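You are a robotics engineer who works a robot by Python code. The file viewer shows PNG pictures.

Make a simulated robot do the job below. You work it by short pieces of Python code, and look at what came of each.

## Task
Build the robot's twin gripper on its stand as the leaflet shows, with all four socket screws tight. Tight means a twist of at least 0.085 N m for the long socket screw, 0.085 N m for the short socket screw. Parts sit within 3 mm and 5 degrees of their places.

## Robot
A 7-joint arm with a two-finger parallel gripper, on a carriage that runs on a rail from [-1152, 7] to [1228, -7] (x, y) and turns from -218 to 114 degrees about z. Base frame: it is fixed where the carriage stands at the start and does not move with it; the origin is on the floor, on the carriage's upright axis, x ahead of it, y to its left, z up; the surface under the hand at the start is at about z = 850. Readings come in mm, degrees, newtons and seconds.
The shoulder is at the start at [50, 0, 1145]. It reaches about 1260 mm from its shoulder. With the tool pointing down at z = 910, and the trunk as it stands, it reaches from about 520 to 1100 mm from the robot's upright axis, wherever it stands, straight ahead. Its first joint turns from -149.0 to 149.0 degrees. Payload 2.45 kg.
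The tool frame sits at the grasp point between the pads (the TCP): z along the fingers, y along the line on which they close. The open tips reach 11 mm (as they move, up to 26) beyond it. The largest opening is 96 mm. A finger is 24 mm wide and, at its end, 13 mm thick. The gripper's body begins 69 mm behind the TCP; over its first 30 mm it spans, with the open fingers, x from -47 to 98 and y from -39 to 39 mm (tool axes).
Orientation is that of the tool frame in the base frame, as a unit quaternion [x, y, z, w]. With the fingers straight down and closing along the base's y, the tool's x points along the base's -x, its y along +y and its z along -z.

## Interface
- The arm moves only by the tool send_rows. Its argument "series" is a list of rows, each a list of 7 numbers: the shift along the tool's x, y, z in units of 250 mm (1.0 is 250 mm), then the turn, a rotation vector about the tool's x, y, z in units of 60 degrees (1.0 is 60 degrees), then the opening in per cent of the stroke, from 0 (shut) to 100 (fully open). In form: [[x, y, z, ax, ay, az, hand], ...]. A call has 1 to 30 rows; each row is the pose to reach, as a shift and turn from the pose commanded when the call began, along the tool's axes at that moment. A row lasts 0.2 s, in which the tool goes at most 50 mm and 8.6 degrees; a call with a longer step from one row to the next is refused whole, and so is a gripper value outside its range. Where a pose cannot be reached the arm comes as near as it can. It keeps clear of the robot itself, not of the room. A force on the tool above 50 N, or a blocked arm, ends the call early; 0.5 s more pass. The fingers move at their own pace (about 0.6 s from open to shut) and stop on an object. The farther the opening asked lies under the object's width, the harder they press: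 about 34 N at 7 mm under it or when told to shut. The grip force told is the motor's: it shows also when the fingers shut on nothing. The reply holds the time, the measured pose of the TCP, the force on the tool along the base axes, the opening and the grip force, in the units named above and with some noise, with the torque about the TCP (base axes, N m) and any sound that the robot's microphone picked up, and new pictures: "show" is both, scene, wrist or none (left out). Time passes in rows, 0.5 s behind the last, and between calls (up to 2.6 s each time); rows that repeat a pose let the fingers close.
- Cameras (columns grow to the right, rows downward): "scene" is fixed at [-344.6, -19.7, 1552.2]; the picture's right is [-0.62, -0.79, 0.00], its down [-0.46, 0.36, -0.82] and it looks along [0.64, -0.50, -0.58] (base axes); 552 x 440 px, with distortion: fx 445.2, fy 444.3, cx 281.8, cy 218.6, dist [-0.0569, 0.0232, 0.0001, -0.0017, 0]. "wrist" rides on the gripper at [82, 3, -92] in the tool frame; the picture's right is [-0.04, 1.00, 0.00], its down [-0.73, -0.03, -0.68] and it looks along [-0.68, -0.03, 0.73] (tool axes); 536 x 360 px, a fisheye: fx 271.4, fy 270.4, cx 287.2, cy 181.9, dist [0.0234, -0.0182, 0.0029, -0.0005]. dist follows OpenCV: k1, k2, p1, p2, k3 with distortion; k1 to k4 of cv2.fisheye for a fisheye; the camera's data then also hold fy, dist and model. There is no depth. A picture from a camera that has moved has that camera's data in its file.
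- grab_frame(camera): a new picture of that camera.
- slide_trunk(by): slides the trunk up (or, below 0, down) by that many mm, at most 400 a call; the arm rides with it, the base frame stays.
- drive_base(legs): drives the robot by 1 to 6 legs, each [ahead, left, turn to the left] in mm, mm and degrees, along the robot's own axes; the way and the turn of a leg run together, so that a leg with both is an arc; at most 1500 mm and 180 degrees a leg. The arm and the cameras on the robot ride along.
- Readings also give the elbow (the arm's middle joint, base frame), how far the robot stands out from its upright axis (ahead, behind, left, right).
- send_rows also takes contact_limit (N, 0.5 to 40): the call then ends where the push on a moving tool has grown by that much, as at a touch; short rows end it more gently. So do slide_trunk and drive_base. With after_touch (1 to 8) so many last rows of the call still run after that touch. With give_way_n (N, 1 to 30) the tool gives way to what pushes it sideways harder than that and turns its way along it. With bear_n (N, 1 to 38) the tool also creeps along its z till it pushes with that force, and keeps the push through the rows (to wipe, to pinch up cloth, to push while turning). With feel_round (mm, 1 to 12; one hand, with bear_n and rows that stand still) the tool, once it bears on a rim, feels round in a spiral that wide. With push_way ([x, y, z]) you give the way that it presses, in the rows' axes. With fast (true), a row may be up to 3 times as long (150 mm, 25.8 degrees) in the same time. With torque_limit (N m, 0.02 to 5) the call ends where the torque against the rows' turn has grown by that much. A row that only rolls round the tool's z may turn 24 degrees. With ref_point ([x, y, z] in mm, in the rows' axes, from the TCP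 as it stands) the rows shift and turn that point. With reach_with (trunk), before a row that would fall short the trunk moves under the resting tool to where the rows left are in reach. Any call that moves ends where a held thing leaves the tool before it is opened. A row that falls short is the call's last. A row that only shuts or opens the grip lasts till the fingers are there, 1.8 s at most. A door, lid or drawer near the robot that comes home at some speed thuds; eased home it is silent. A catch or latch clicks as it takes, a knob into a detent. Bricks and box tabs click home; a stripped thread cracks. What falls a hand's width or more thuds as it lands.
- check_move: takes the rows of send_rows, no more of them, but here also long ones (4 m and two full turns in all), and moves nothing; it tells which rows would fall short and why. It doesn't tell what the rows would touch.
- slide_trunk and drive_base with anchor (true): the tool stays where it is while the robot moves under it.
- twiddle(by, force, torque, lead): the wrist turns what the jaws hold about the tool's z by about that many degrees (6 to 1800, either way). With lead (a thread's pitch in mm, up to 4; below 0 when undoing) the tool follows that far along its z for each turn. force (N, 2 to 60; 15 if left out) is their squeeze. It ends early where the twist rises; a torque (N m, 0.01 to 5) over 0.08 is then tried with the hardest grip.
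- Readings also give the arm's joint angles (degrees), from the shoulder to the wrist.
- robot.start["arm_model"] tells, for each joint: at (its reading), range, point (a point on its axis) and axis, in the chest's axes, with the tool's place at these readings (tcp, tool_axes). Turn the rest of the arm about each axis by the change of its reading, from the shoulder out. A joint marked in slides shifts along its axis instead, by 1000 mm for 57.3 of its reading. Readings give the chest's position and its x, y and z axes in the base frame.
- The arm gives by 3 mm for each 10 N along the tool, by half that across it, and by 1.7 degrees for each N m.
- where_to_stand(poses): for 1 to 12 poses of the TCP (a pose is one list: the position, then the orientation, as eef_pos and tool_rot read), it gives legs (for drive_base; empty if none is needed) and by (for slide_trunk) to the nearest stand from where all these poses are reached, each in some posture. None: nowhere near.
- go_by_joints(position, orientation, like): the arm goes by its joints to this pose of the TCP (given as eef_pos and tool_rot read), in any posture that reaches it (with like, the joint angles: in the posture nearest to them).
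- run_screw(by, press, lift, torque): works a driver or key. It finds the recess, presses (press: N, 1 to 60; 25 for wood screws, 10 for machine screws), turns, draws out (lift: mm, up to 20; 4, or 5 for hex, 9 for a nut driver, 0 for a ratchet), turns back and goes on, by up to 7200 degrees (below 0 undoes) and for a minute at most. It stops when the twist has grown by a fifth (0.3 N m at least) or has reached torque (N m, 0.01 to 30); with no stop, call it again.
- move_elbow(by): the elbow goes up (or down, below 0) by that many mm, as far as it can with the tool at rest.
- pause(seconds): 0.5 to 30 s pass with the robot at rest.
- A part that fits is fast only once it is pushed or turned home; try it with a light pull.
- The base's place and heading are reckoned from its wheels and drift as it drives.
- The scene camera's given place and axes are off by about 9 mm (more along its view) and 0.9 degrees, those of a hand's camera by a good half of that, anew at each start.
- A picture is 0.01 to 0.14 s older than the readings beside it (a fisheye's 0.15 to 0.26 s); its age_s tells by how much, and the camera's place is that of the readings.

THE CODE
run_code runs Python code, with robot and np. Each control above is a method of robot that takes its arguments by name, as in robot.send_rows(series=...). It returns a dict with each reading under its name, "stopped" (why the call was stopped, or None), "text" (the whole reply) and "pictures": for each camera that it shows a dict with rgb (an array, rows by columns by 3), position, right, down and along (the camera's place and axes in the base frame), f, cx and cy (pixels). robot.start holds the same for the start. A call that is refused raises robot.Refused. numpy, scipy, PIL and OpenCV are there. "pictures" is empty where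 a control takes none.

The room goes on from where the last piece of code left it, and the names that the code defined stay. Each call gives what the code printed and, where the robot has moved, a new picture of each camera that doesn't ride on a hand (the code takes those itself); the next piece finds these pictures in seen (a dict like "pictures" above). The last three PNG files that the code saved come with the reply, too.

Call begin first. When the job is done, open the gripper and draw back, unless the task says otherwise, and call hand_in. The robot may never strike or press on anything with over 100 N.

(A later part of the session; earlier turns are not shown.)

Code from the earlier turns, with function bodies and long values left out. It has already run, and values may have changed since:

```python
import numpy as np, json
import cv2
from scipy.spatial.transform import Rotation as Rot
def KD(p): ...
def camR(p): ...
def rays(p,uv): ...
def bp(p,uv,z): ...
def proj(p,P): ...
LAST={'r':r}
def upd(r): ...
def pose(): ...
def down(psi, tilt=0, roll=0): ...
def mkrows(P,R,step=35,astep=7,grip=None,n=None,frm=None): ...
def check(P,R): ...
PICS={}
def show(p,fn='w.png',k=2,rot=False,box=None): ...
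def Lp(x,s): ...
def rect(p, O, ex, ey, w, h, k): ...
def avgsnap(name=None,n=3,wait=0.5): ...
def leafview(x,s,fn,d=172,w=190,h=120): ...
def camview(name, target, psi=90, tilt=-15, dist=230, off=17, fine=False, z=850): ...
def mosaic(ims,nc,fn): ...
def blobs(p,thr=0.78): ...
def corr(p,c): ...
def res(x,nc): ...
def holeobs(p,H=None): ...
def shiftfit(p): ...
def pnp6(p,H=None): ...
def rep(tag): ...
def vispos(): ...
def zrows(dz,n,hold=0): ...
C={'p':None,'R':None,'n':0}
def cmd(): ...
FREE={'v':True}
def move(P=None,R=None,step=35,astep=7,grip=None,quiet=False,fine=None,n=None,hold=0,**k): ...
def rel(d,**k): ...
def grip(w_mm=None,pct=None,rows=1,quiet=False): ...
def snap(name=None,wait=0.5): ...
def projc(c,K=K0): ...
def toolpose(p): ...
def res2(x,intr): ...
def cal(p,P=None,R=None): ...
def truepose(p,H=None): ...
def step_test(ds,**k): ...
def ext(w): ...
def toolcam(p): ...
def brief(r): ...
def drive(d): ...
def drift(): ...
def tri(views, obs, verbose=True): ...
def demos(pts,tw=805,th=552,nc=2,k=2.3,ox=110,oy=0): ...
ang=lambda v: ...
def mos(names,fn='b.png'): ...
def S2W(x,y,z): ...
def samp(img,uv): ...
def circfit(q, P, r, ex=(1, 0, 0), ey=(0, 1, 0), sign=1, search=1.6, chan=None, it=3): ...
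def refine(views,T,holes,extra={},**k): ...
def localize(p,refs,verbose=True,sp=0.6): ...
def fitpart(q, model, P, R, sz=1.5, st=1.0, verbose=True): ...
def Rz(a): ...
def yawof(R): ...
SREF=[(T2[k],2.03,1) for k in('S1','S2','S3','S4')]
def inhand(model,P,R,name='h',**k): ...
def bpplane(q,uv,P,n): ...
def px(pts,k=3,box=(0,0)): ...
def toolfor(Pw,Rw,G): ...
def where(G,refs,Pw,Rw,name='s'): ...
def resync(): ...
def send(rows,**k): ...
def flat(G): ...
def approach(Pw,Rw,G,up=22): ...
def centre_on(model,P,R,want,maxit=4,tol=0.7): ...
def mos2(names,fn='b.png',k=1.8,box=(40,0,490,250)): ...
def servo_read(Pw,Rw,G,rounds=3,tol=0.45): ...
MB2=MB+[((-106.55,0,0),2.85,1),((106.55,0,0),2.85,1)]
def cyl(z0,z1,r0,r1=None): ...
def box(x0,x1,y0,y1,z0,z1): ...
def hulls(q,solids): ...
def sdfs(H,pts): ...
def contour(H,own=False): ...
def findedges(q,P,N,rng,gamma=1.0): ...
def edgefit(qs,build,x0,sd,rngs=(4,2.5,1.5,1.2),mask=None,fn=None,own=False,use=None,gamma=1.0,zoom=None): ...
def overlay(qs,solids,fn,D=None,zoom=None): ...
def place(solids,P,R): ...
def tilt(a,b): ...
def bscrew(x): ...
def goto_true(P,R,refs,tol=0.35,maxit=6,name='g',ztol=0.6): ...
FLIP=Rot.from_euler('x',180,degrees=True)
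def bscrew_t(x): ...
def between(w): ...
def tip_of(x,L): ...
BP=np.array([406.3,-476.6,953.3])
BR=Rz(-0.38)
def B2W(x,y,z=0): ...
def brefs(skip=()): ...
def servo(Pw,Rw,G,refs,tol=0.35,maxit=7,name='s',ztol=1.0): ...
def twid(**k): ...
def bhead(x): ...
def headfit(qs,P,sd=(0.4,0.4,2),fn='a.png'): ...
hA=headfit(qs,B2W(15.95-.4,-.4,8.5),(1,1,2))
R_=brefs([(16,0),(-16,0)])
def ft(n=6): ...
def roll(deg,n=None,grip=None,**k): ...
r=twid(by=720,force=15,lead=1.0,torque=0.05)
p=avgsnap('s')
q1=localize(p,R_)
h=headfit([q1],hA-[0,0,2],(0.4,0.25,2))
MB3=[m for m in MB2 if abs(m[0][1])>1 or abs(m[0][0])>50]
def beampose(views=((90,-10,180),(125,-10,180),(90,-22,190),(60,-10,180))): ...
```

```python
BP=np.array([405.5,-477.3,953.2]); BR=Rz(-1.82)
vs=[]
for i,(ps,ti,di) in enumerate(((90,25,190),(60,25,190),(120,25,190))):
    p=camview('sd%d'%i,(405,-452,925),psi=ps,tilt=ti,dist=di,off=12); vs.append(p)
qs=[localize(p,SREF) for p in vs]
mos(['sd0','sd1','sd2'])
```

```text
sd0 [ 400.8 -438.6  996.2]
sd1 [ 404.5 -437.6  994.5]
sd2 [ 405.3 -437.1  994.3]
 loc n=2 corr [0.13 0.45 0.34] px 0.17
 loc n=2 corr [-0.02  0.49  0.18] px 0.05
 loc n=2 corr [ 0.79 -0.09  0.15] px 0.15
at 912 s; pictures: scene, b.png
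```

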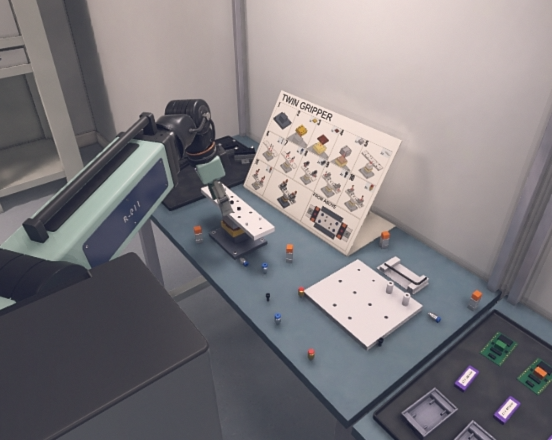

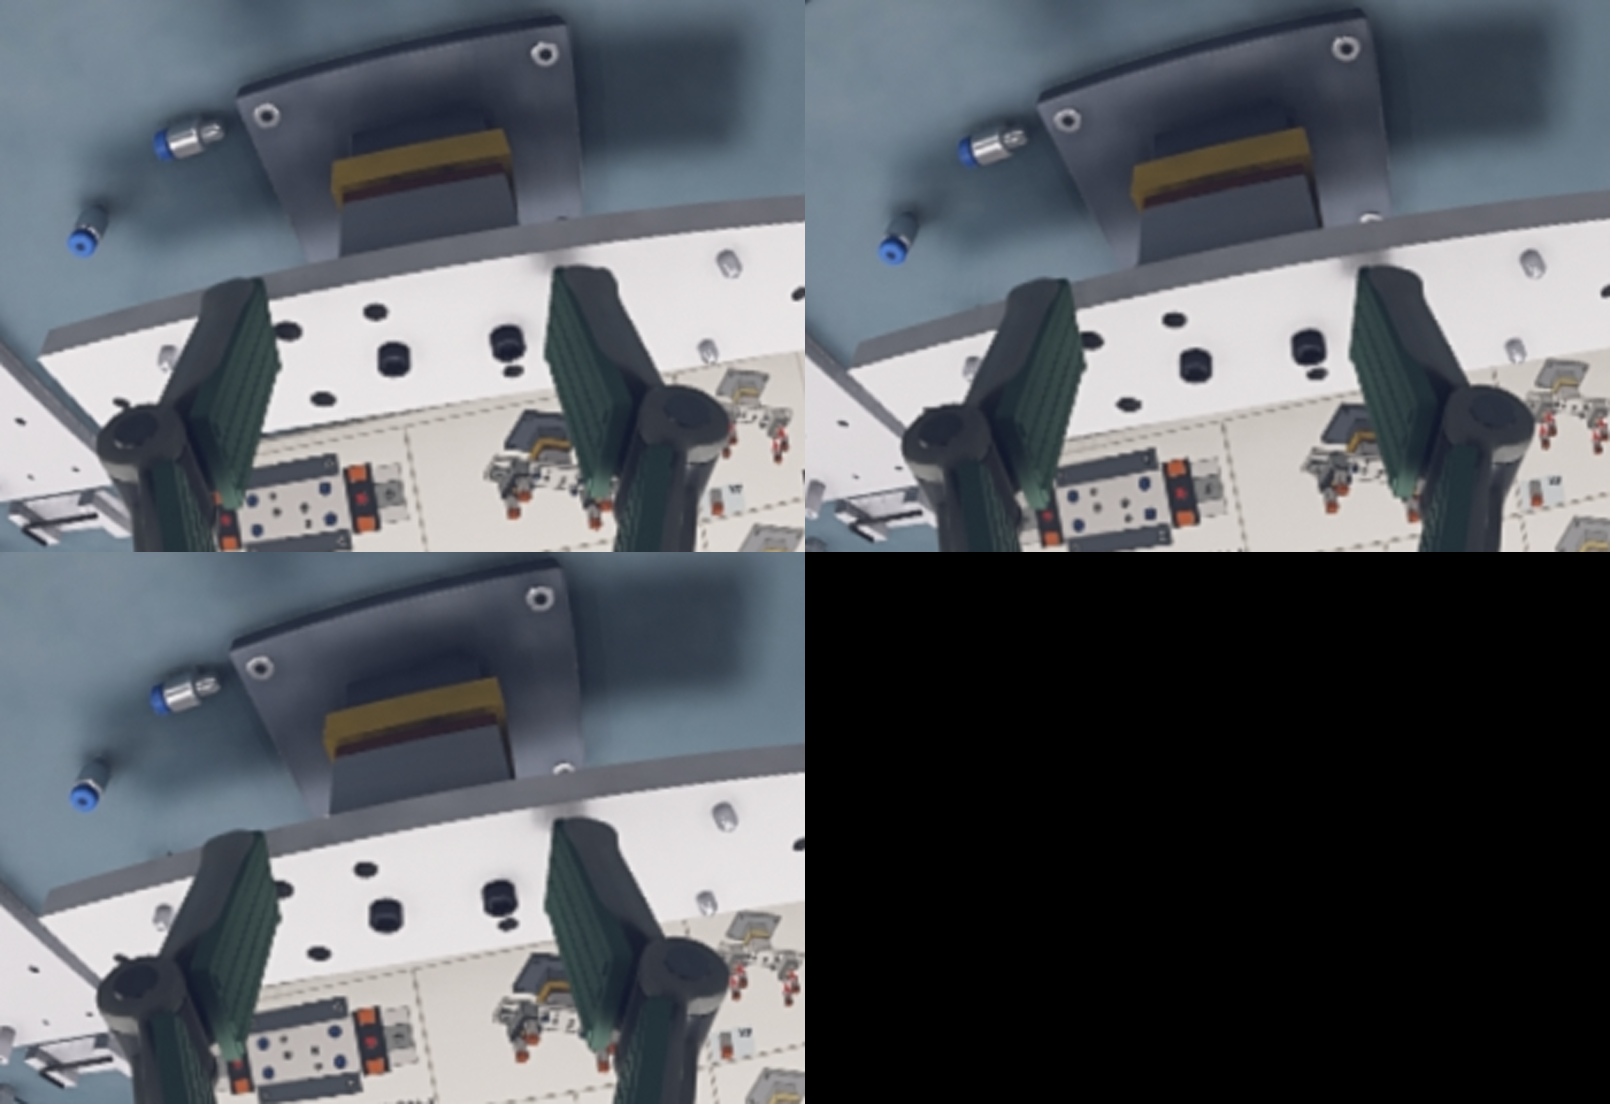

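```python
_send0=send
def send(rows,**k):
    r=_send0(rows,**k)
    w=[l for l in r['text'].split('\n') if 'short' in l or 'reach' in l or 'sound' in l or 'heard' in l]
    if w: print('!!',w)
    return r
def byel(x): return place([box(-28,28,-28,28,-15.6,0)],[x[0],x[1],x[2]],Rz(x[3]))
def mk(q,P):
    a=proj(q,S2W(-28,28,905))[0]; b=proj(q,S2W(28,28,905))[0]; return P[:,1]<a[1]+(P[:,0]-a[0])*(b[1]-a[1])/(b[0]-a[0])-1
print(edgefit(qs,byel,[405.5,-477.6,904.9,-1],[1,1,0.2,2],mask=mk,fn='a.png',rngs=(2.5,1.5,1.2),zoom=50))
print(LAST['r']['joint angles'],pose()[0],C['p'])
```

```text
[ 405.48 -477.53  904.23   -1.63]
[56.0, 96.2, 0.3, 0.3, -9.2, -86.2, 46.9] [ 405.3 -437.1  994.3] [ 405.3 -437.1  994.3]
at 912 s; pictures: a.png
```

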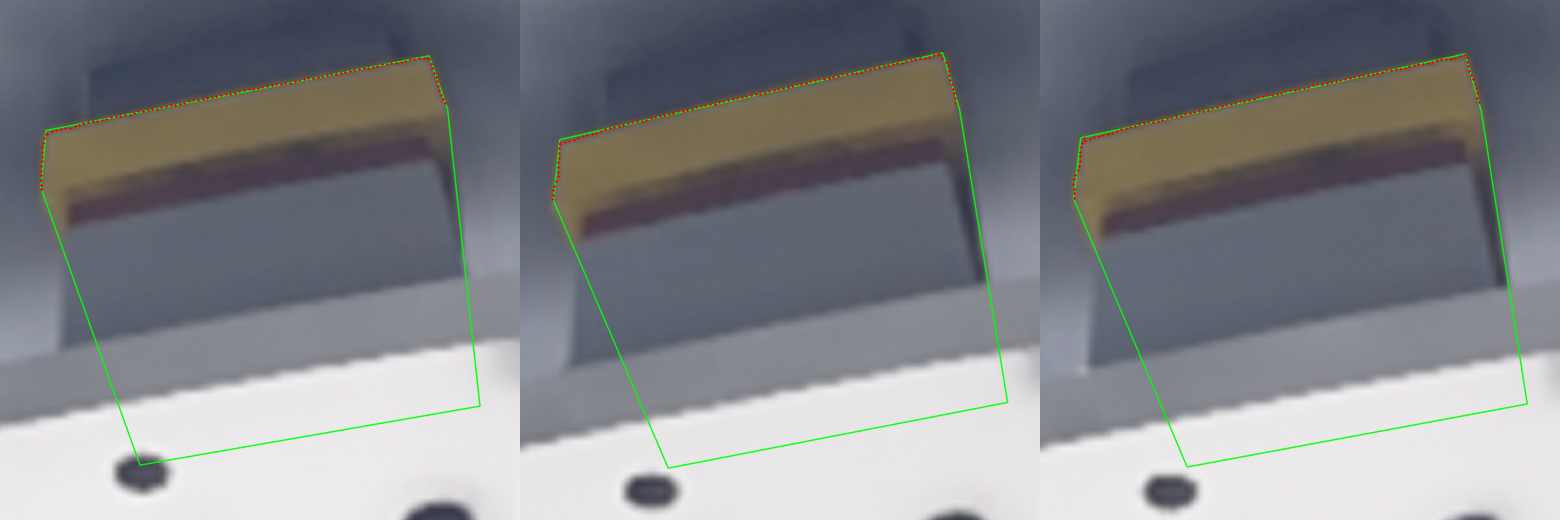

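```python
R_=brefs([(16,0),(-16,0)])
move([410,-465,1010],quiet=True); move([*B2W(15.95,0)[:2],1005],down(90),grip=100*17/96,quiet=True)
move(B2W(15.95,0,40),step=4,quiet=True)
q=goto_true(B2W(15.95,0,36),down(90),R_,tol=0.5)
h=headfit([q],B2W(15.95,0,5.9),(0.3,0.3,1)); print(BR.inv().apply(h-BP))
rel([0,0,-7],step=1.5,contact_limit=4)
q=goto_true([h[0],h[1],BP[2]+26.6+1.9],down(90),R_,tol=0.5)
r=twid(by=720,force=15,lead=1.0,torque=0.15)
p=avgsnap('s'); q1=localize(p,R_); h=headfit([q1],B2W(15.95,0,5.2),(0.4,0.25,2)); print(BR.inv().apply(h-BP),'tcp',BR.inv().apply(q1['P']-BP),'tips above beam',q1['P'][2]-26.6-BP[2])
```

```text
err [-0.2  -1.07 -3.83] n 7 rot [-0.14 -0.03 -0.12]
 err [1.1  0.59 0.  ] n 7 rot [-0.12 -0.02 -0.13]
 err [ 0.47 -0.23 -0.02] n 7 rot [-0.18 -0.02 -0.13]
 err [ 0.45 -0.24  0.98] n 7 rot [-0.16 -0.01 -0.14]
 err [-0.36  0.35 -0.02] n 7 rot [-0.15 -0.04 -0.12]
 err [-1.04 -0.48 -0.08] n 7 rot [-0.15 -0.06 -0.1 ]
[15.89  0.13  6.18]
t=921.8 pos [421.4, -478.2, 982.3] yaw 90.0 z [0.001, 0.004, -1.0] F [0.0, 0.7, 0.2] T [0.0, -0.01, 0.0] w 16.7 g 0.0  
 err [-0.28  0.77 -0.43] n 7 rot [-0.18 -0.02 -0.14]
 err [-0.45 -0.65 -0.48] n 7 rot [-0.16 -0.02 -0.12]
 err [ 0.14  0.16 -0.42] n 7 rot [-0.15 -0.02 -0.12]
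t=964.1 pos [419.9, -478.5, 981.1] yaw 53.1 z [-0.003, -0.008, -1.0] F [0.06, -0.11, 0.04] T [0.02, 0.01, -0.02] w 15.4 g 0.1 STOP:it turns too hard, or the strokes slip, at about 0.14 N m ['fingers rolled: 379.0', 'strokes: 6', 'stopped: it turns too hard, or the strokes slip, at about 0.14 N m']
[60.6, 94.6, 2.5, 2.5, -0.3, -94.3, 66.4]
 loc n=6 corr [0.37 0.61 0.52] px 0.23
[15.77  0.1   5.05] tcp [15.72  0.09 27.9 ] tips above beam 1.2983583910481684
at 965 s; pictures: scene, a.png
```

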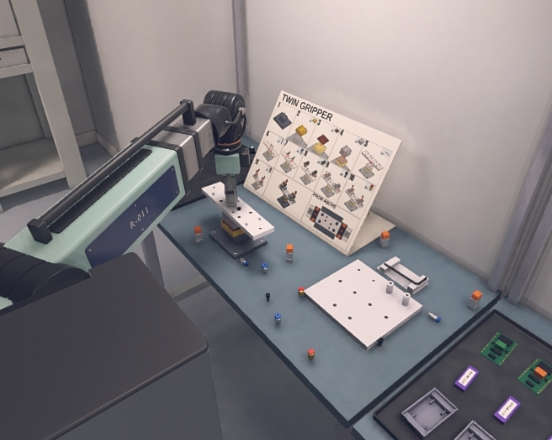

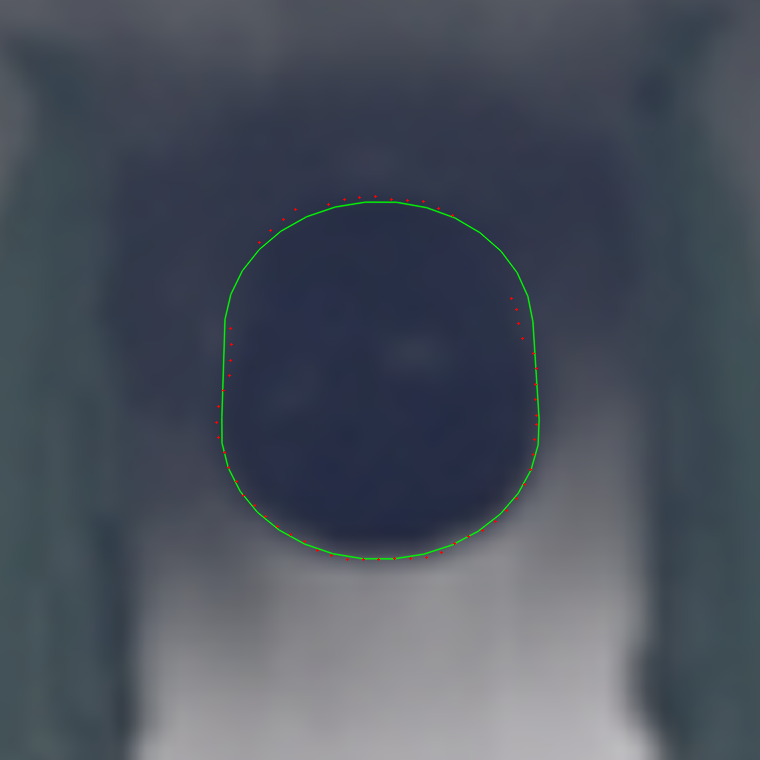

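```python
rel([0,0,10],step=4,grip=100*17/96,quiet=True); move(B2W(-15.95,0,38),down(100),step=8,quiet=True)
rel([0,0,-3],step=1.5,quiet=True)
q=goto_true(B2W(-15.95,0,35),down(100),R_,tol=0.6,maxit=3)
h=headfit([q],B2W(-15.95,0,5.1),(0.3,0.3,0.3)); print(BR.inv().apply(h-BP))
rel([0,0,-7],step=1.5,contact_limit=4)
q=goto_true([h[0],h[1],BP[2]+26.6+1.1],down(100),R_,tol=0.55)
r=twid(by=120,force=15,lead=1.0,torque=0.14)
```

```text
err [-0.99 -0.91 -0.19] n 6 rot [ 0.16 -0.07 -0.71]
 err [ 0.22  0.68 -0.14] n 7 rot [ 0.14 -0.12 -0.68]
 err [ 0.22  0.67 -0.15] n 7 rot [ 0.14 -0.12 -0.68]
[-16.07  -0.06   5.19]
t=972.2 pos [389.5, -476.6, 980.7] yaw 100.0 z [0.0, -0.003, -1.0] F [0.0, -0.5, -0.1] T [-0.01, 0.02, 0.0] w 16.2 g 0.0  
 err [-0.46 -0.01 -0.44] n 7 rot [ 0.11 -0.1  -0.67]
t=983.5 pos [389.3, -476.2, 980.7] yaw 68.2 z [0.003, -0.001, -1.0] F [0.02, 0.03, 0.28] T [-0.03, -0.02, 0.02] w 15.5 g 0.1 STOP:the twist at the wrist rose to the torque asked for ['fingers rolled: 18.0', 'strokes: 2', 'stopped: the twist at the wrist rose to the torque asked for']
[63.6, 94.7, 2.1, 2.1, 0.0, -94.7, 48.3]
at 984 s; pictures: scene, a.png
```

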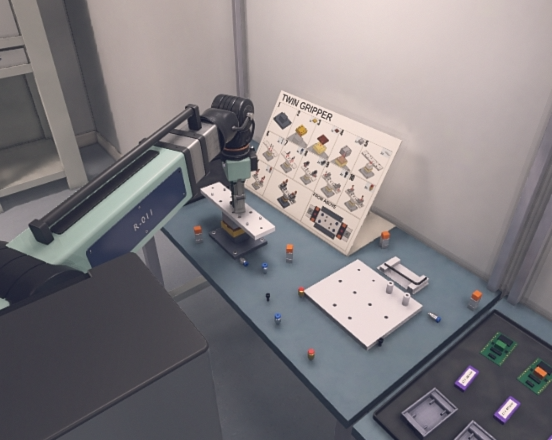

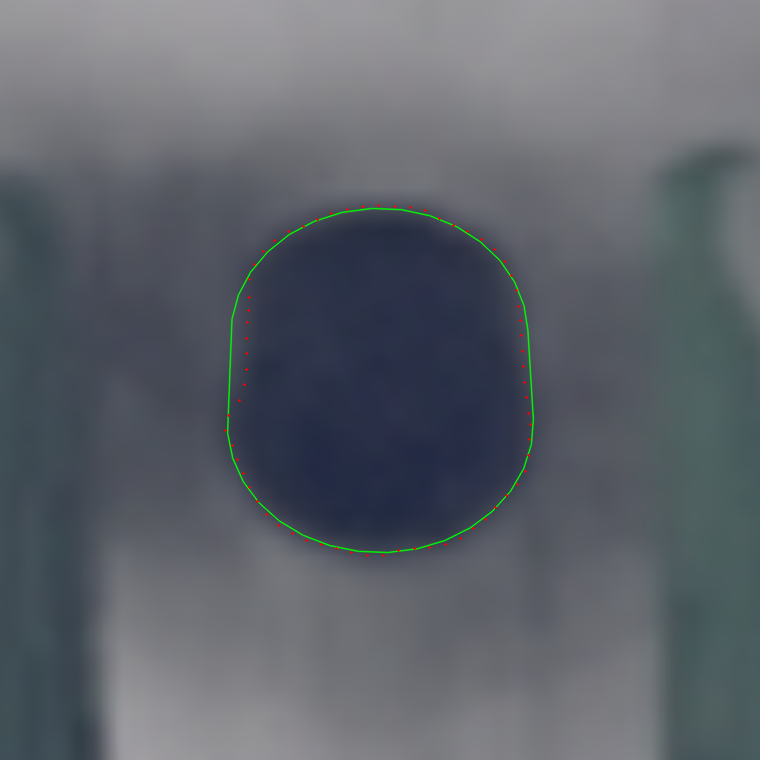

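```python
rel([0,0,30],step=6,grip=100*20/96,quiet=True); grip(96,quiet=True)
P_,Rb_=beampose(((90,-10,180),(125,-10,180),(90,-22,190))); BP=np.array([P_[0],P_[1],953.2]); BR=Rz(yawof(Rb_))
move([400,-490,1050],down(90),quiet=True)
drive(-350); print(LAST['r']['text'])
```

```text
bm0 [ 401.5 -484.3 1018.5]
 loc n=3 corr [-0.28 -0.12  0.25] px 0.50
 fit n=8 P [ 405.21 -477.08  952.47] d [-0.3   0.21 -0.73] rot [ 0.73 -0.05  0.79] px 0.18
bm1 [ 408.5 -487.1 1020.5]
 loc n=3 corr [-0.06 -0.12 -0.07] px 0.07
 fit n=7 P [ 405.32 -477.22  952.78] d [-0.18  0.08 -0.42] rot [0.19 0.14 0.88] px 0.09
!! ['out of reach, approached as far as the arm can: row 6 (row 6: joint 6 at its end (1 is at the shoulder); short by 3.0 mm and 3.0 degrees)']
bm2 [ 403.7 -497.6 1023.4]
 loc n=2 corr [-0.49 -0.16 -0.17] px 0.04
 fit n=8 P [ 405.42 -477.11  953.48] d [-0.09  0.19  0.28] rot [ 0.41 -0.04  0.9 ] px 0.10
beam [ 405.32 -477.14  952.91] [ 0.44  0.01 -0.96]
t=996.1 pos [54.7, -486.1, 1050.8] yaw 90.5 z [-0.0, 0.003, -1.0] F [-0.2, 0.5, -1.2] T [0.04, 0.0, 0.01] w 96.0 g 0.0  
[-244.7, 5.6, 0.3] [-243.4, 1.0, 1154.4]
time: 996.1
eef_pos: [54.7, -486.1, 1050.8]
tool_rot: [0.704, 0.71, 0.001, -0.001]
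wrist_force: [-0.2, 0.5, -1.2]
wrist_torque: [0.04, 0.0, 0.01]
grip_width: 96.0
grasp_force: 0.0
joint angles: [63.4, 101.7, 2.8, 2.8, 0.2, -101.8, 26.5]
elbow: [9.4, -399.2, 1245.4]
trunk travel left (down, up): [-659.0, 51.0]
robot x, y, heading: [-244.7, 5.6, 0.3]
stands out: [1682.0, 1120.0, 240.0, 539.0]
chest position: [-243.4, 1.0, 1154.4]
chest axes: [[1.0, 0.0043, 0.0001], [-0.0043, 1.0, 0.0001], [-0.0001, -0.0001, 1.0]]
at 996 s; pictures: scene
```

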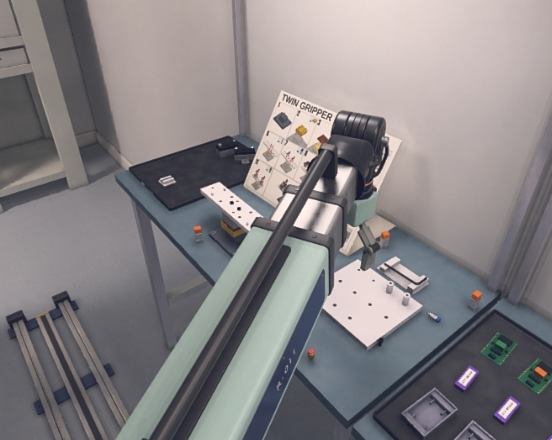

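```python
move([88,-545,950],down(90)); drift()
move([150,-480,1000],quiet=True)
for i,(ps,ti,di) in enumerate([(180,5,225),(135,5,225),(105,10,250),(160,25,230)]):
    R=down(ps,ti); a=np.radians(43-15); d=R.apply([-np.sin(a),0,np.cos(a)]); P=np.array([270,-450,865])-d*di-R.apply([82,3,-92]); print(P)
```

```text
t=997.3 pos [88.1, -543.8, 949.3] yaw 89.9 z [0.001, 0.007, -1.0] F [0.0, 0.0, -1.1] T [-0.01, -0.02, -0.01] w 96.0 g 0.1  
read-true [ 0.04 -0.52 -0.48 -0.04 -0.01  0.02] [0.14 0.52 0.41 0.06 0.01 0.03]
[ 237.16 -453.    969.2 ]
[ 244.66 -428.9   969.2 ]
[ 252.3  -395.54  985.64]
[ 202.74 -428.71  954.69]
at 1002 s; pictures: scene
```

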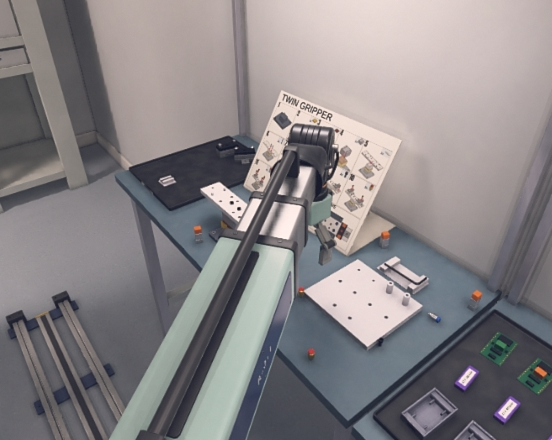

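```python
for i,(ps,ti,di) in enumerate([(180,8,205),(135,8,205),(105,12,235),(160,28,210)]):
    camview('bl%d'%i,(275,-448,865),psi=ps,tilt=ti,dist=di,off=15)
mos2(['bl%d'%i for i in range(4)])
```

```text
bl0 [ 247.7 -451.5  951.2]
bl1 [ 254.3 -429.   951.2]
bl2 [ 258.8 -399.9  971.7]
bl3 [ 219.3 -431.1  941. ]
at 1013 s; pictures: scene, b.png
```

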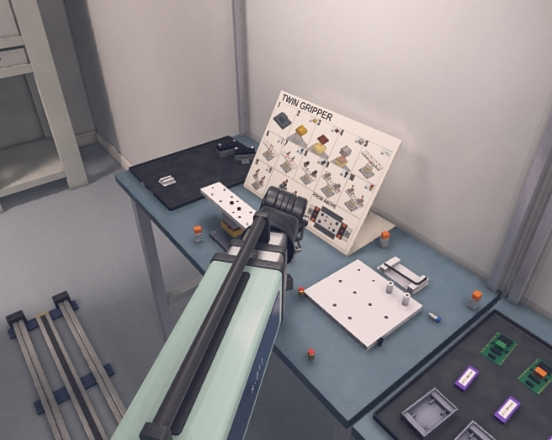

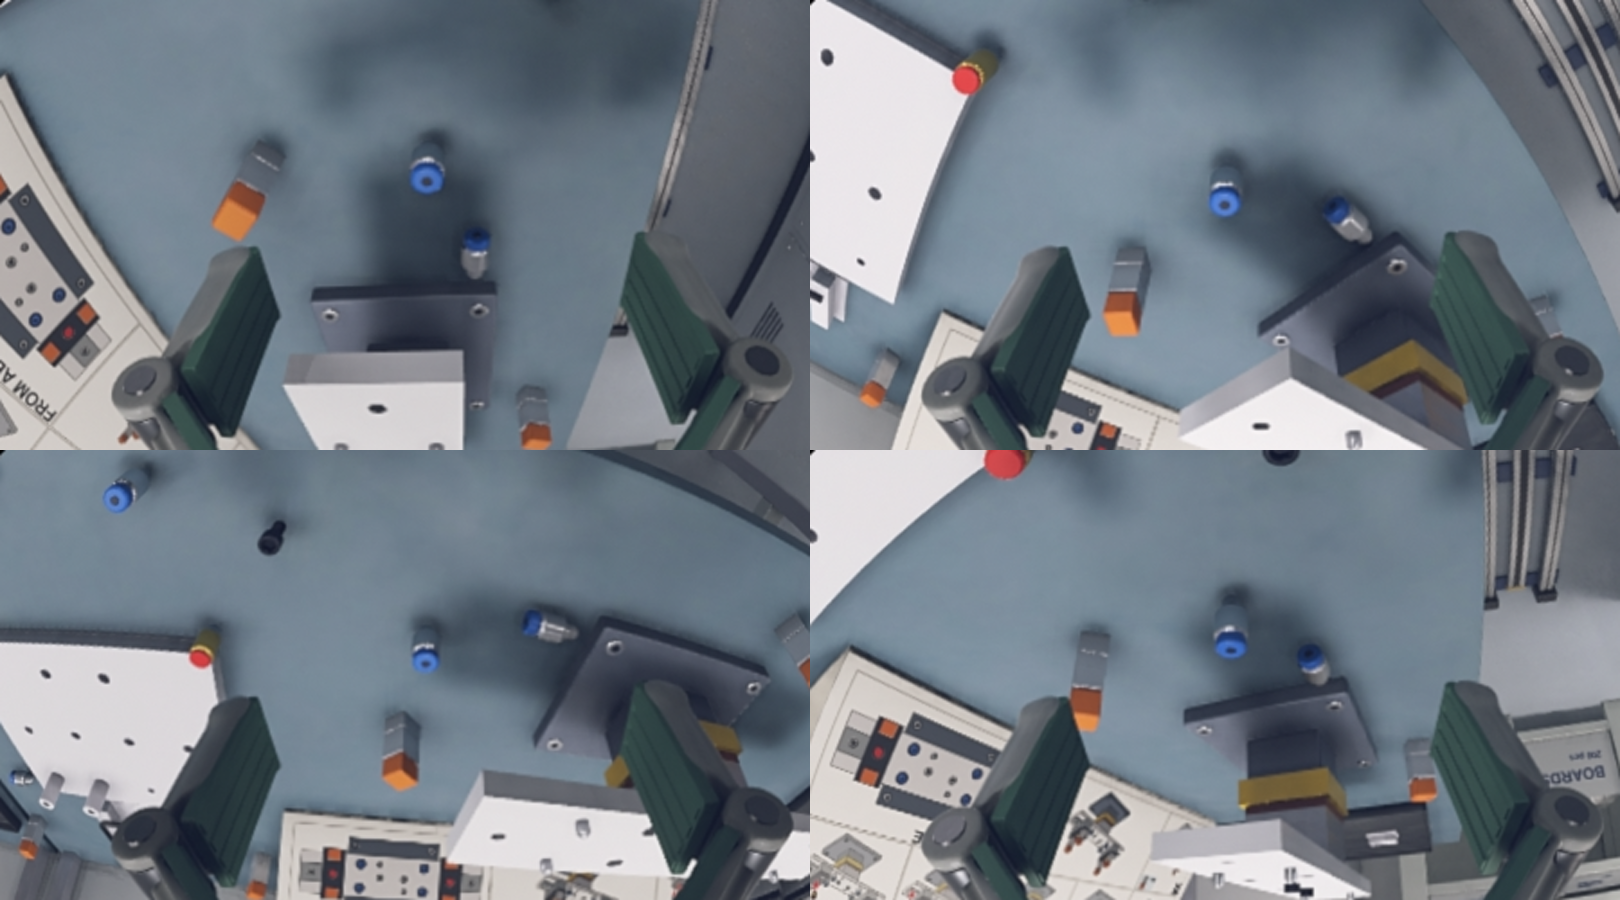

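```python
vs=[PICS['bl%d'%i] for i in range(4)]
ob={'b1':[(427,180),(1225,204),(426,663),(1231,649)],'cap':[(477,236),(1334,208),(527,623),(1310,655)],'tip':[(475,276),(1368,239),(577,633)],'or2':[(236,220),(1122,322),(400,776),(1087,720)],
'S1':[(479,311),(1397,267),(615,648),(1335,706)],'S4':[(329,316),(1281,341),(555,745),(1205,731)],'red1':[(966,80),(201,657),(1005,462)]}
BL=tri(vs,{k:demos(v,810,450,2,1.8,40,0) for k,v in ob.items()})
qs=[localize(p,SREF) for p in vs]
ql=[localize(PICS[n],SREF) for n in('st0','st4','st5','sd0')]
def axisR(a):
    a=np.array(a,float)/np.linalg.norm(a); v=np.cross([0,0,1],a); s=np.linalg.norm(v)
    return Rot.from_rotvec(v/s*np.arctan2(s,a[2])) if s>1e-9 else (Rot.identity() if a[2]>0 else FLIP)
def fitting(d): # z=0 at the cap's top; d: cap r, cap h, body r, body end, stub r, stub end, tip r, tip end
    return [cyl(-d[1],0,d[0]),cyl(-d[3],-d[1],d[2]),np.r_[cyl(-d[5],-d[3],d[4]),cyl(-d[7],-d[5],d[6],d[4])]]
def lying(yaw,pitch=0): # cap->stub direction has this heading
    c,s=np.cos(np.radians(yaw)),np.sin(np.radians(yaw)); return axisR([-c,-s,np.tan(np.radians(pitch))])
def blie(x): return place(fitting(x[5:]),x[:3],lying(x[3],x[4]))
XL=edgefit(ql+qs[1:3],blie,[*BL['cap'][:2],857,ang(BL['tip']-BL['cap']),0,6,6,6.5,19,3.7,27,2.5,29],[3,3,1,8,2,1,2,1,2,1,2,1,2],fn='a.png'); print(XL)
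```

```text
b1 [ 264.45 -458.76  875.18] max px err 0.45
cap [ 309.69 -438.59  856.35] max px err 0.55
tip [ 336.98 -439.6   855.05] max px err 0.13
or2 [ 264.12 -530.2   891.5 ] max px err 0.97
S1 [ 356.17 -437.79  862.2 ] max px err 0.20
S4 [ 356.06 -518.43  862.18] max px err 0.25
red1 [ 154.79 -474.92  872.81] max px err 0.61
 loc n=3 corr [0.49 1.3  0.36] px 0.17
 loc n=2 corr [-0.07  0.27  0.39] px 0.29
 loc n=3 corr [ 0.55 -0.22  0.16] px 0.23
 loc n=1 corr [0.18 0.3  0.25] px 0.02
 loc n=4 corr [0.37 0.08 0.39] px 0.11
 loc n=4 corr [-0.   0.1  0.2] px 0.13
 loc n=4 corr [-0.81  0.   -0.14] px 0.10
 loc n=2 corr [0.13 0.45 0.34] px 0.17
[ 309.78 -438.15  855.82   -2.53   -1.03    6.07    6.07    6.63   17.59    1.74   26.99    1.86   26.95]
at 1013 s; pictures: a.png
```

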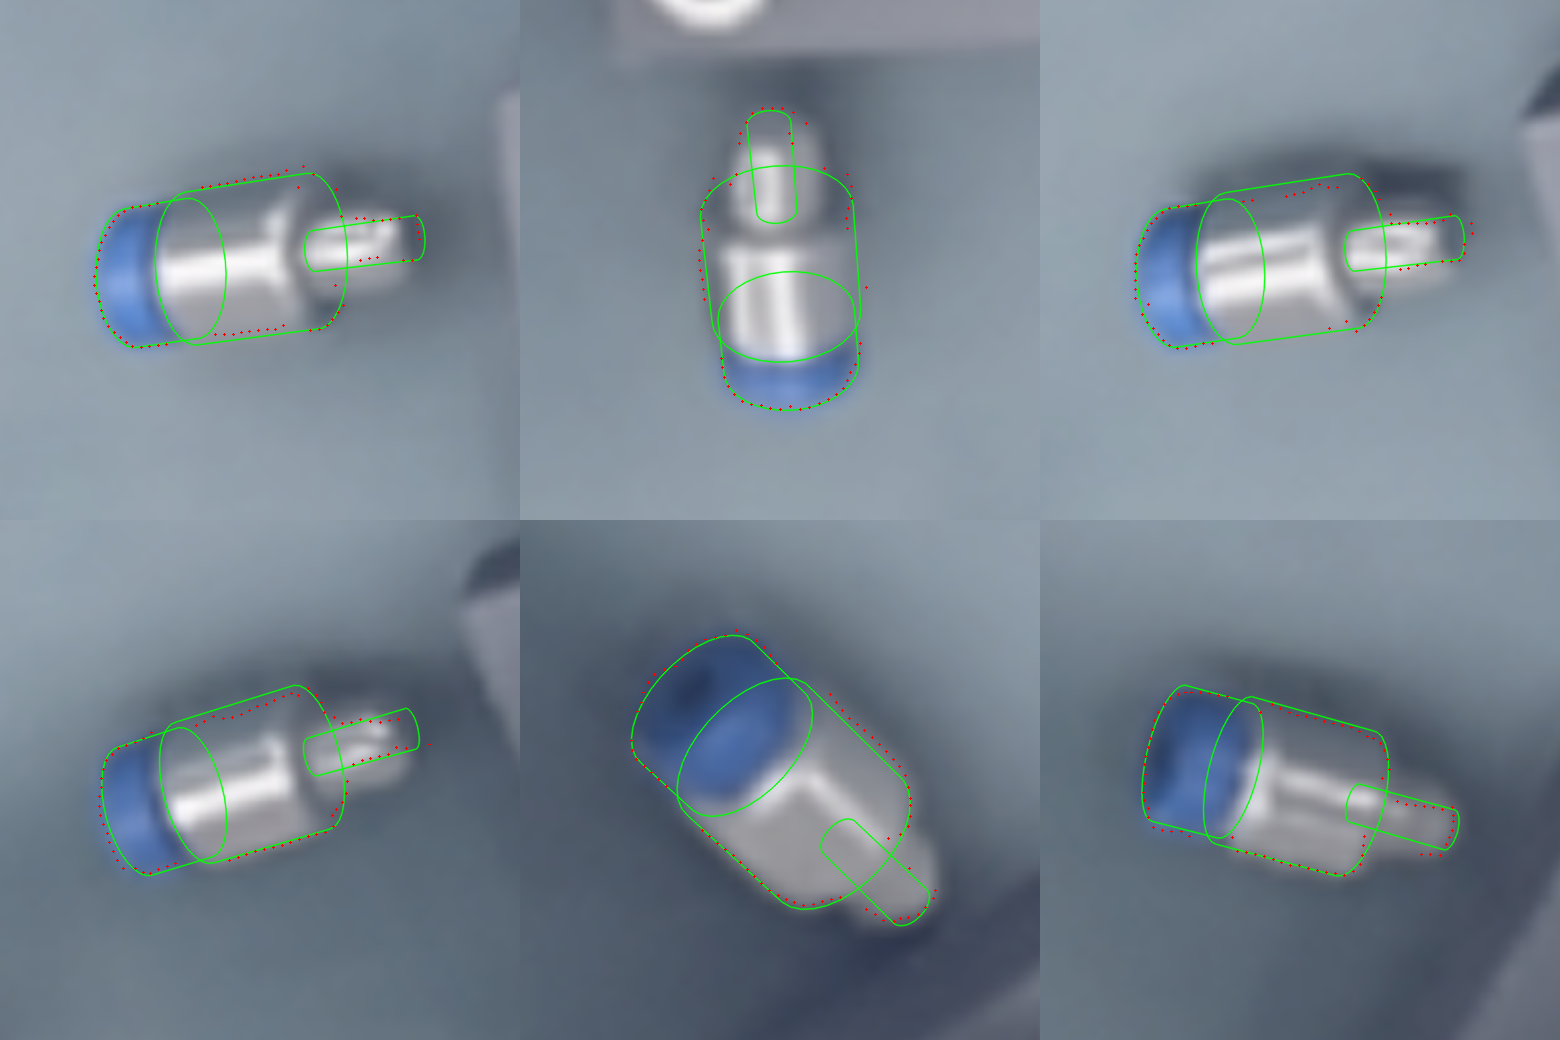

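```python
mosaic([cv2.resize(PICS[n]['rgb'][100:320,150:430],None,fx=2.8,fy=2.8,interpolation=cv2.INTER_CUBIC) for n in('fing25','fing45')],2,'a.png')
for n in ('fing25','fing45'): print(PICS[n]['w'])
```

```text
25.0
45.2
at 1013 s; pictures: a.png
```

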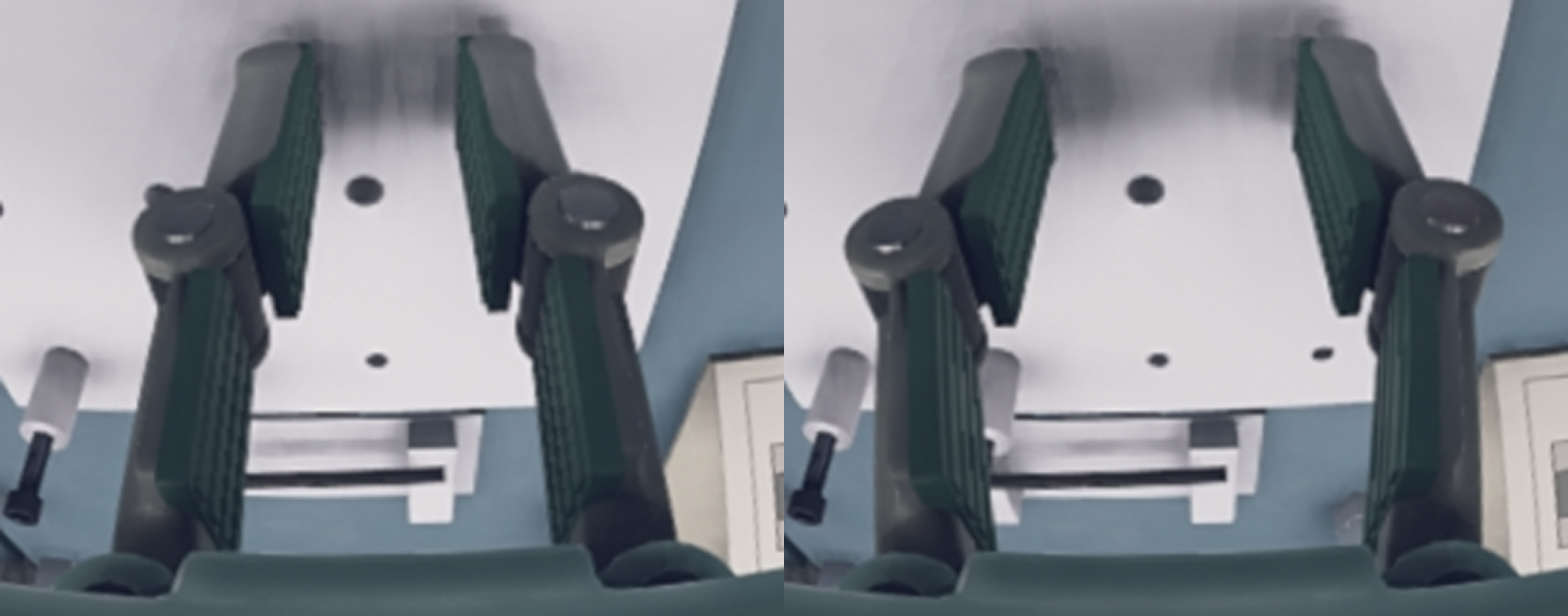

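```python
q=toolcam(PICS['fing25'])
def tri_open(uv1,uv2,sgn,w1=25,w2=45.2):
    d1=rays(q,px([uv1],2.8,(150,100)))[0]; d2=rays(q,px([(uv2[0]-784,uv2[1])],2.8,(150,100)))[0]
    sh=np.array([0,sgn*(w2-w1)/2,ext(w2)-ext(w1)]); t=np.linalg.lstsq(np.c_[d1,-d2],-sh,rcond=None)[0]; return q['position']+d1*t[0]
for nm,a,b,s_ in (('knuckle L',(187,217),(897,227),-1),('knuckle R',(589,206),(1450,212),1),('knuckle L outer',(133,234),(845,246),-1),('tip outer L',(238,70),(964,76),-1),('tip pad L',(314,44),(1036,50),-1),('far pad L',(325,150),(1056,155),-1),('pad top',(270,214),(990,222),-1)):
    print(nm,tri_open(a,b,s_))
```

```text
knuckle L [ 11.82 -25.89 -18.9 ]
knuckle R [ 12.22  26.05 -20.01]
knuckle L outer [ 11.8  -32.76 -21.77]
tip outer L [ 10.07 -25.19  20.88]
tip pad L [ 15.58 -11.26  18.48]
far pad L [-11.2  -12.27  24.95]
pad top [ -2.   -18.49  -3.36]
at 1013 s; pictures: none, as the robot has not moved
```

```python
FD=[6.05,6.0,6.55,17.5,3.65,24.3,2.6,26.2]
def bfit(x): return place(fitting(FD),x[:3],tilt(x[3],x[4]))
def centre_sil(build,x0,sd,wantx=0,tol=0.35,tolx=1.0,maxit=6,use=None,refs=None,mask=None,fn='a.png',gamma=1.0,own=False):
    x=np.array(x0,float); FREE['v']=False
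    for it in range(maxit):
        p=avgsnap('g',n=2); q=localize(p,refs,verbose=False) if refs else cal(p)
        x1=x.copy(); x1[2]=x0[2]
        x=edgefit([q],build,x1,sd,use=use,mask=mask,fn=fn,gamma=gamma,own=own,rngs=(5,3,1.5,1.2) if it==0 else (3,1.5,1.2))
        o=q['Rt'].inv().apply(x[:3]-q['P']); print(' part',x,'in tool',o)
        d=np.array([o[0]-wantx,o[1],0])
        if (abs(d[1])<tol+0.04*it and abs(d[0])<tolx) or it==maxit-1: break
        rel(q['Rt'].apply(d*[abs(d[0])>0.5*tolx,1 if it==0 else 0.8,0])*[1,1,0],step=1.5,quiet=True)
    FREE['v']=True; return x,o,q
b1=np.array([264.2,-458.2,876.3])
move([245,-455,965],down(180),grip=100*30/96,quiet=True); move([b1[0]-1,b1[1],925],step=8,quiet=True); move([b1[0]-1,b1[1],909],step=2,contact_limit=4)
x,o,q=centre_sil(bfit,[*b1,0,0],[2,2,0.3,0,0],use=[0,1],tol=0.6)
```

```text
t=1018.2 pos [262.4, -459.2, 908.7] yaw 179.7 z [0.002, 0.004, -1.0] F [0.5, -0.2, -0.4] T [0.02, 0.0, 0.01] w 29.1 g 0.2  
 part [ 262.86 -458.41  876.23    0.      0.  ] in tool [ 0.13  0.09 31.82]
at 1019 s; pictures: scene, a.png
```

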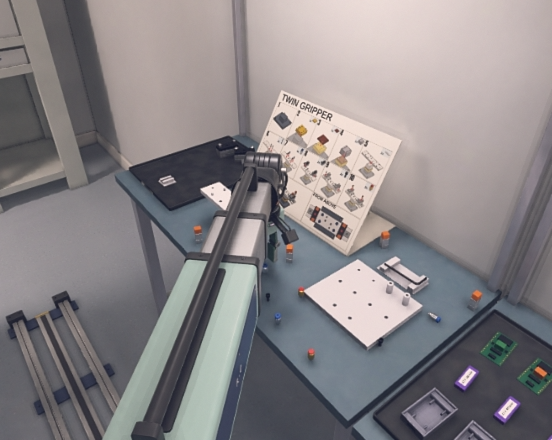

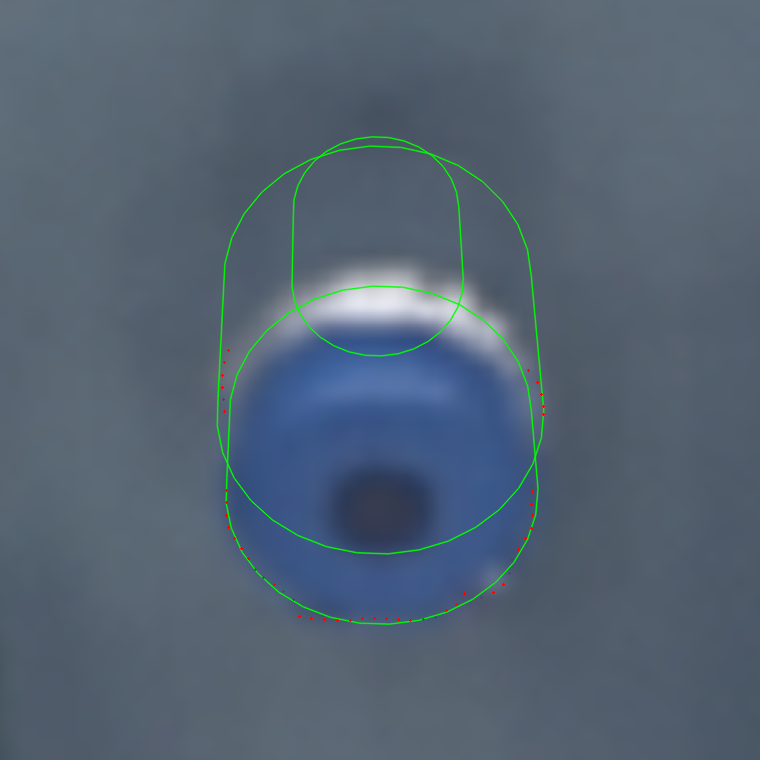

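```python
def colq(q,kind):
    im=q['rgb'].astype(np.float32); q=dict(q); q.pop('_sp',None)
    if kind=='blue': c=(im[...,2]-0.5*im[...,0]-0.5*im[...,1])*2.0+40
    if kind=='red': c=(im[...,0]-0.5*im[...,2]-0.5*im[...,1])*1.2+80
    if kind=='orange': c=(im[...,0]-im[...,2])*1.0+80
    q['rgb']=np.clip(np.stack([c]*3,-1),0,255).astype(np.uint8); return q
def bcap(x): return place([cyl(-x[4],0,x[3])],x[:3],Rot.identity())
print(edgefit([colq(a,'blue') for a in qs+[q]],bcap,[*b1,6,5.5],[2,2,2,1,1],fn='b.png'))
print([circfit(a,b1,2.0,search=1.2,chan=[0,0,1]) for a in qs+[q]])
FREE['v']=False; move([*C['p'][:2],892.3],step=2,contact_limit=3)
x,o,q=centre_sil(bfit,[*b1,0,0],[2,2,0.3,0,0],use=[0,1],tol=0.4)
```

```text
[ 264.5  -458.31  875.95    5.85    4.63]
[(array([ 264.72, -458.07,  876.3 ]), np.float64(1.974022238768014), np.float64(0.05228602552391004)), (array([ 264.18, -457.89,  876.3 ]), np.float64(2.000058753511512), np.float64(0.04402396707287681)), (array([ 264.62, -458.35,  876.3 ]), np.float64(1.831647866485231), np.float64(0.029484469882362974)), (array([ 264.58, -458.56,  876.3 ]), np.float64(1.9437027461680194), np.float64(0.042120509849359)), (array([ 263.52, -458.45,  876.3 ]), np.float64(2.0732940168105993), np.float64(0.040642711043806345))]
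t=1021.2 pos [263.9, -457.9, 892.7] yaw 179.7 z [0.002, 0.004, -1.0] F [-0.3, 0.4, 0.3] T [0.02, 0.0, -0.01] w 29.1 g 0.1  
 part [ 264.45 -458.52  876.31    0.      0.  ] in tool [-0.12 -0.15 15.74]
at 1022 s; pictures: scene, b.png, a.png
```

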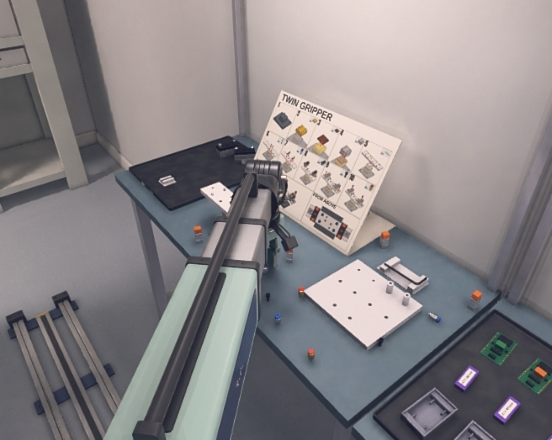

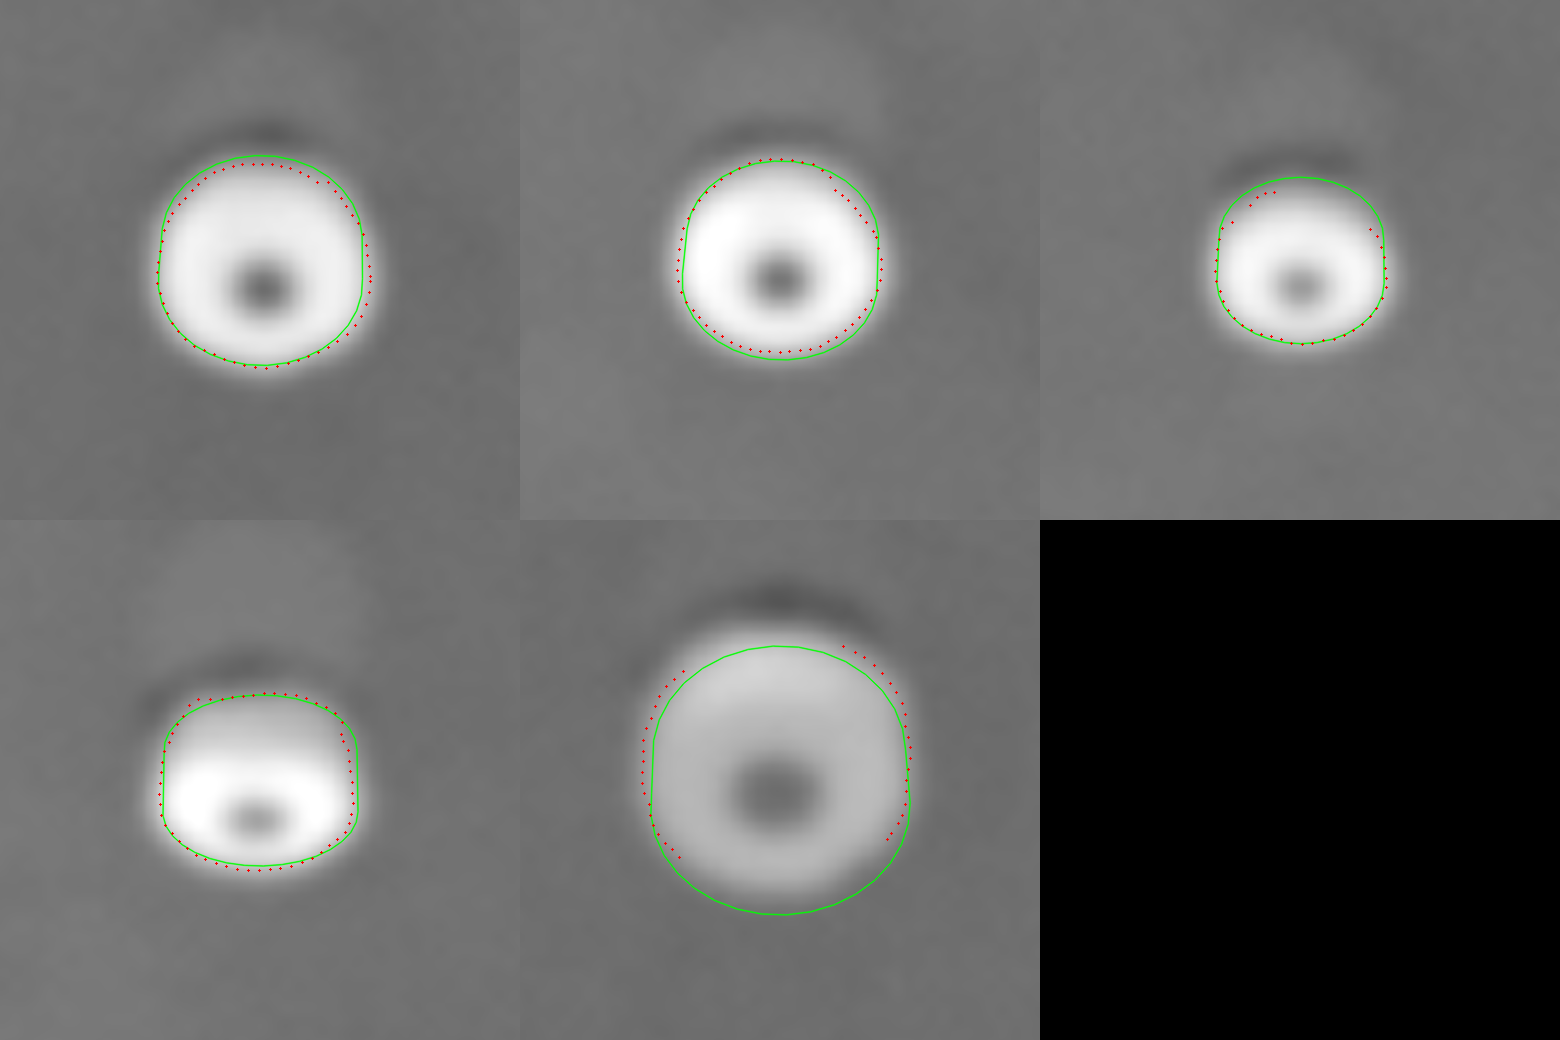

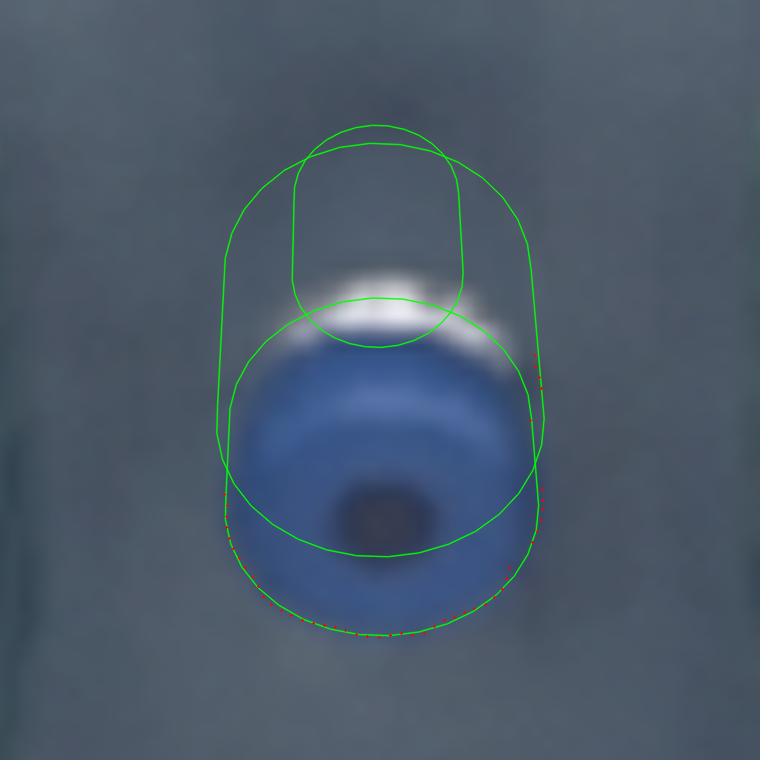

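```python
def dot(q,P,R=None):
    M=(R or Rot.identity()).as_matrix(); c,r,e=circfit(q,P,2.0,M[:,0],M[:,1],search=1.5,chan=[0,0,1],it=4); return c,r,e
c,r_,e=dot(q,b1); o=q['Rt'].inv().apply(c-q['P']); print('dot in tool',o,r_,e)
grip(17); grip(pct=0,rows=2)
FREE['v']=True
rel([-6,0,10],step=3); rel([-25,0,25],step=8,quiet=True); move([120,-540,950],quiet=True)
p=avgsnap('h',n=4); qh=toolcam(p); print(dot(qh,o))
def bfit_t(x): return place(fitting(FD),x[:3],tilt(x[3],x[4])*FLIP)
c=dot(qh,o)[0]; overlay([qh],bfit_t([*c,0,0]),'a.png'); show(p,'b.png',8,box=(230,70,350,170))
```

```text
dot in tool [-0.76 -0.06 15.75] 2.0875833859346744 0.02835278595602131
t=1022.2 pos [263.9, -458.0, 892.7] yaw 179.7 z [0.002, 0.004, -1.0] F [0.03, 0.07, 0.46] T [0.0, -0.02, 0.02] w 17.4 g 0.3  
t=1023.0 pos [263.9, -458.0, 892.7] yaw 179.7 z [0.002, 0.004, -1.0] F [-0.17, -0.05, 0.09] T [0.0, 0.01, 0.01] w 13.8 g 34.0  
t=1024.3 pos [257.4, -458.0, 902.2] yaw 179.7 z [0.002, 0.004, -1.0] F [-0.8, 0.4, 0.4] T [-0.01, -0.02, -0.01] w 13.8 g 34.1  
(array([-0.86,  0.01, 15.75]), np.float64(2.1043698459177915), np.float64(0.041072252866656056))
at 1028 s; pictures: scene, a.png, b.png
```

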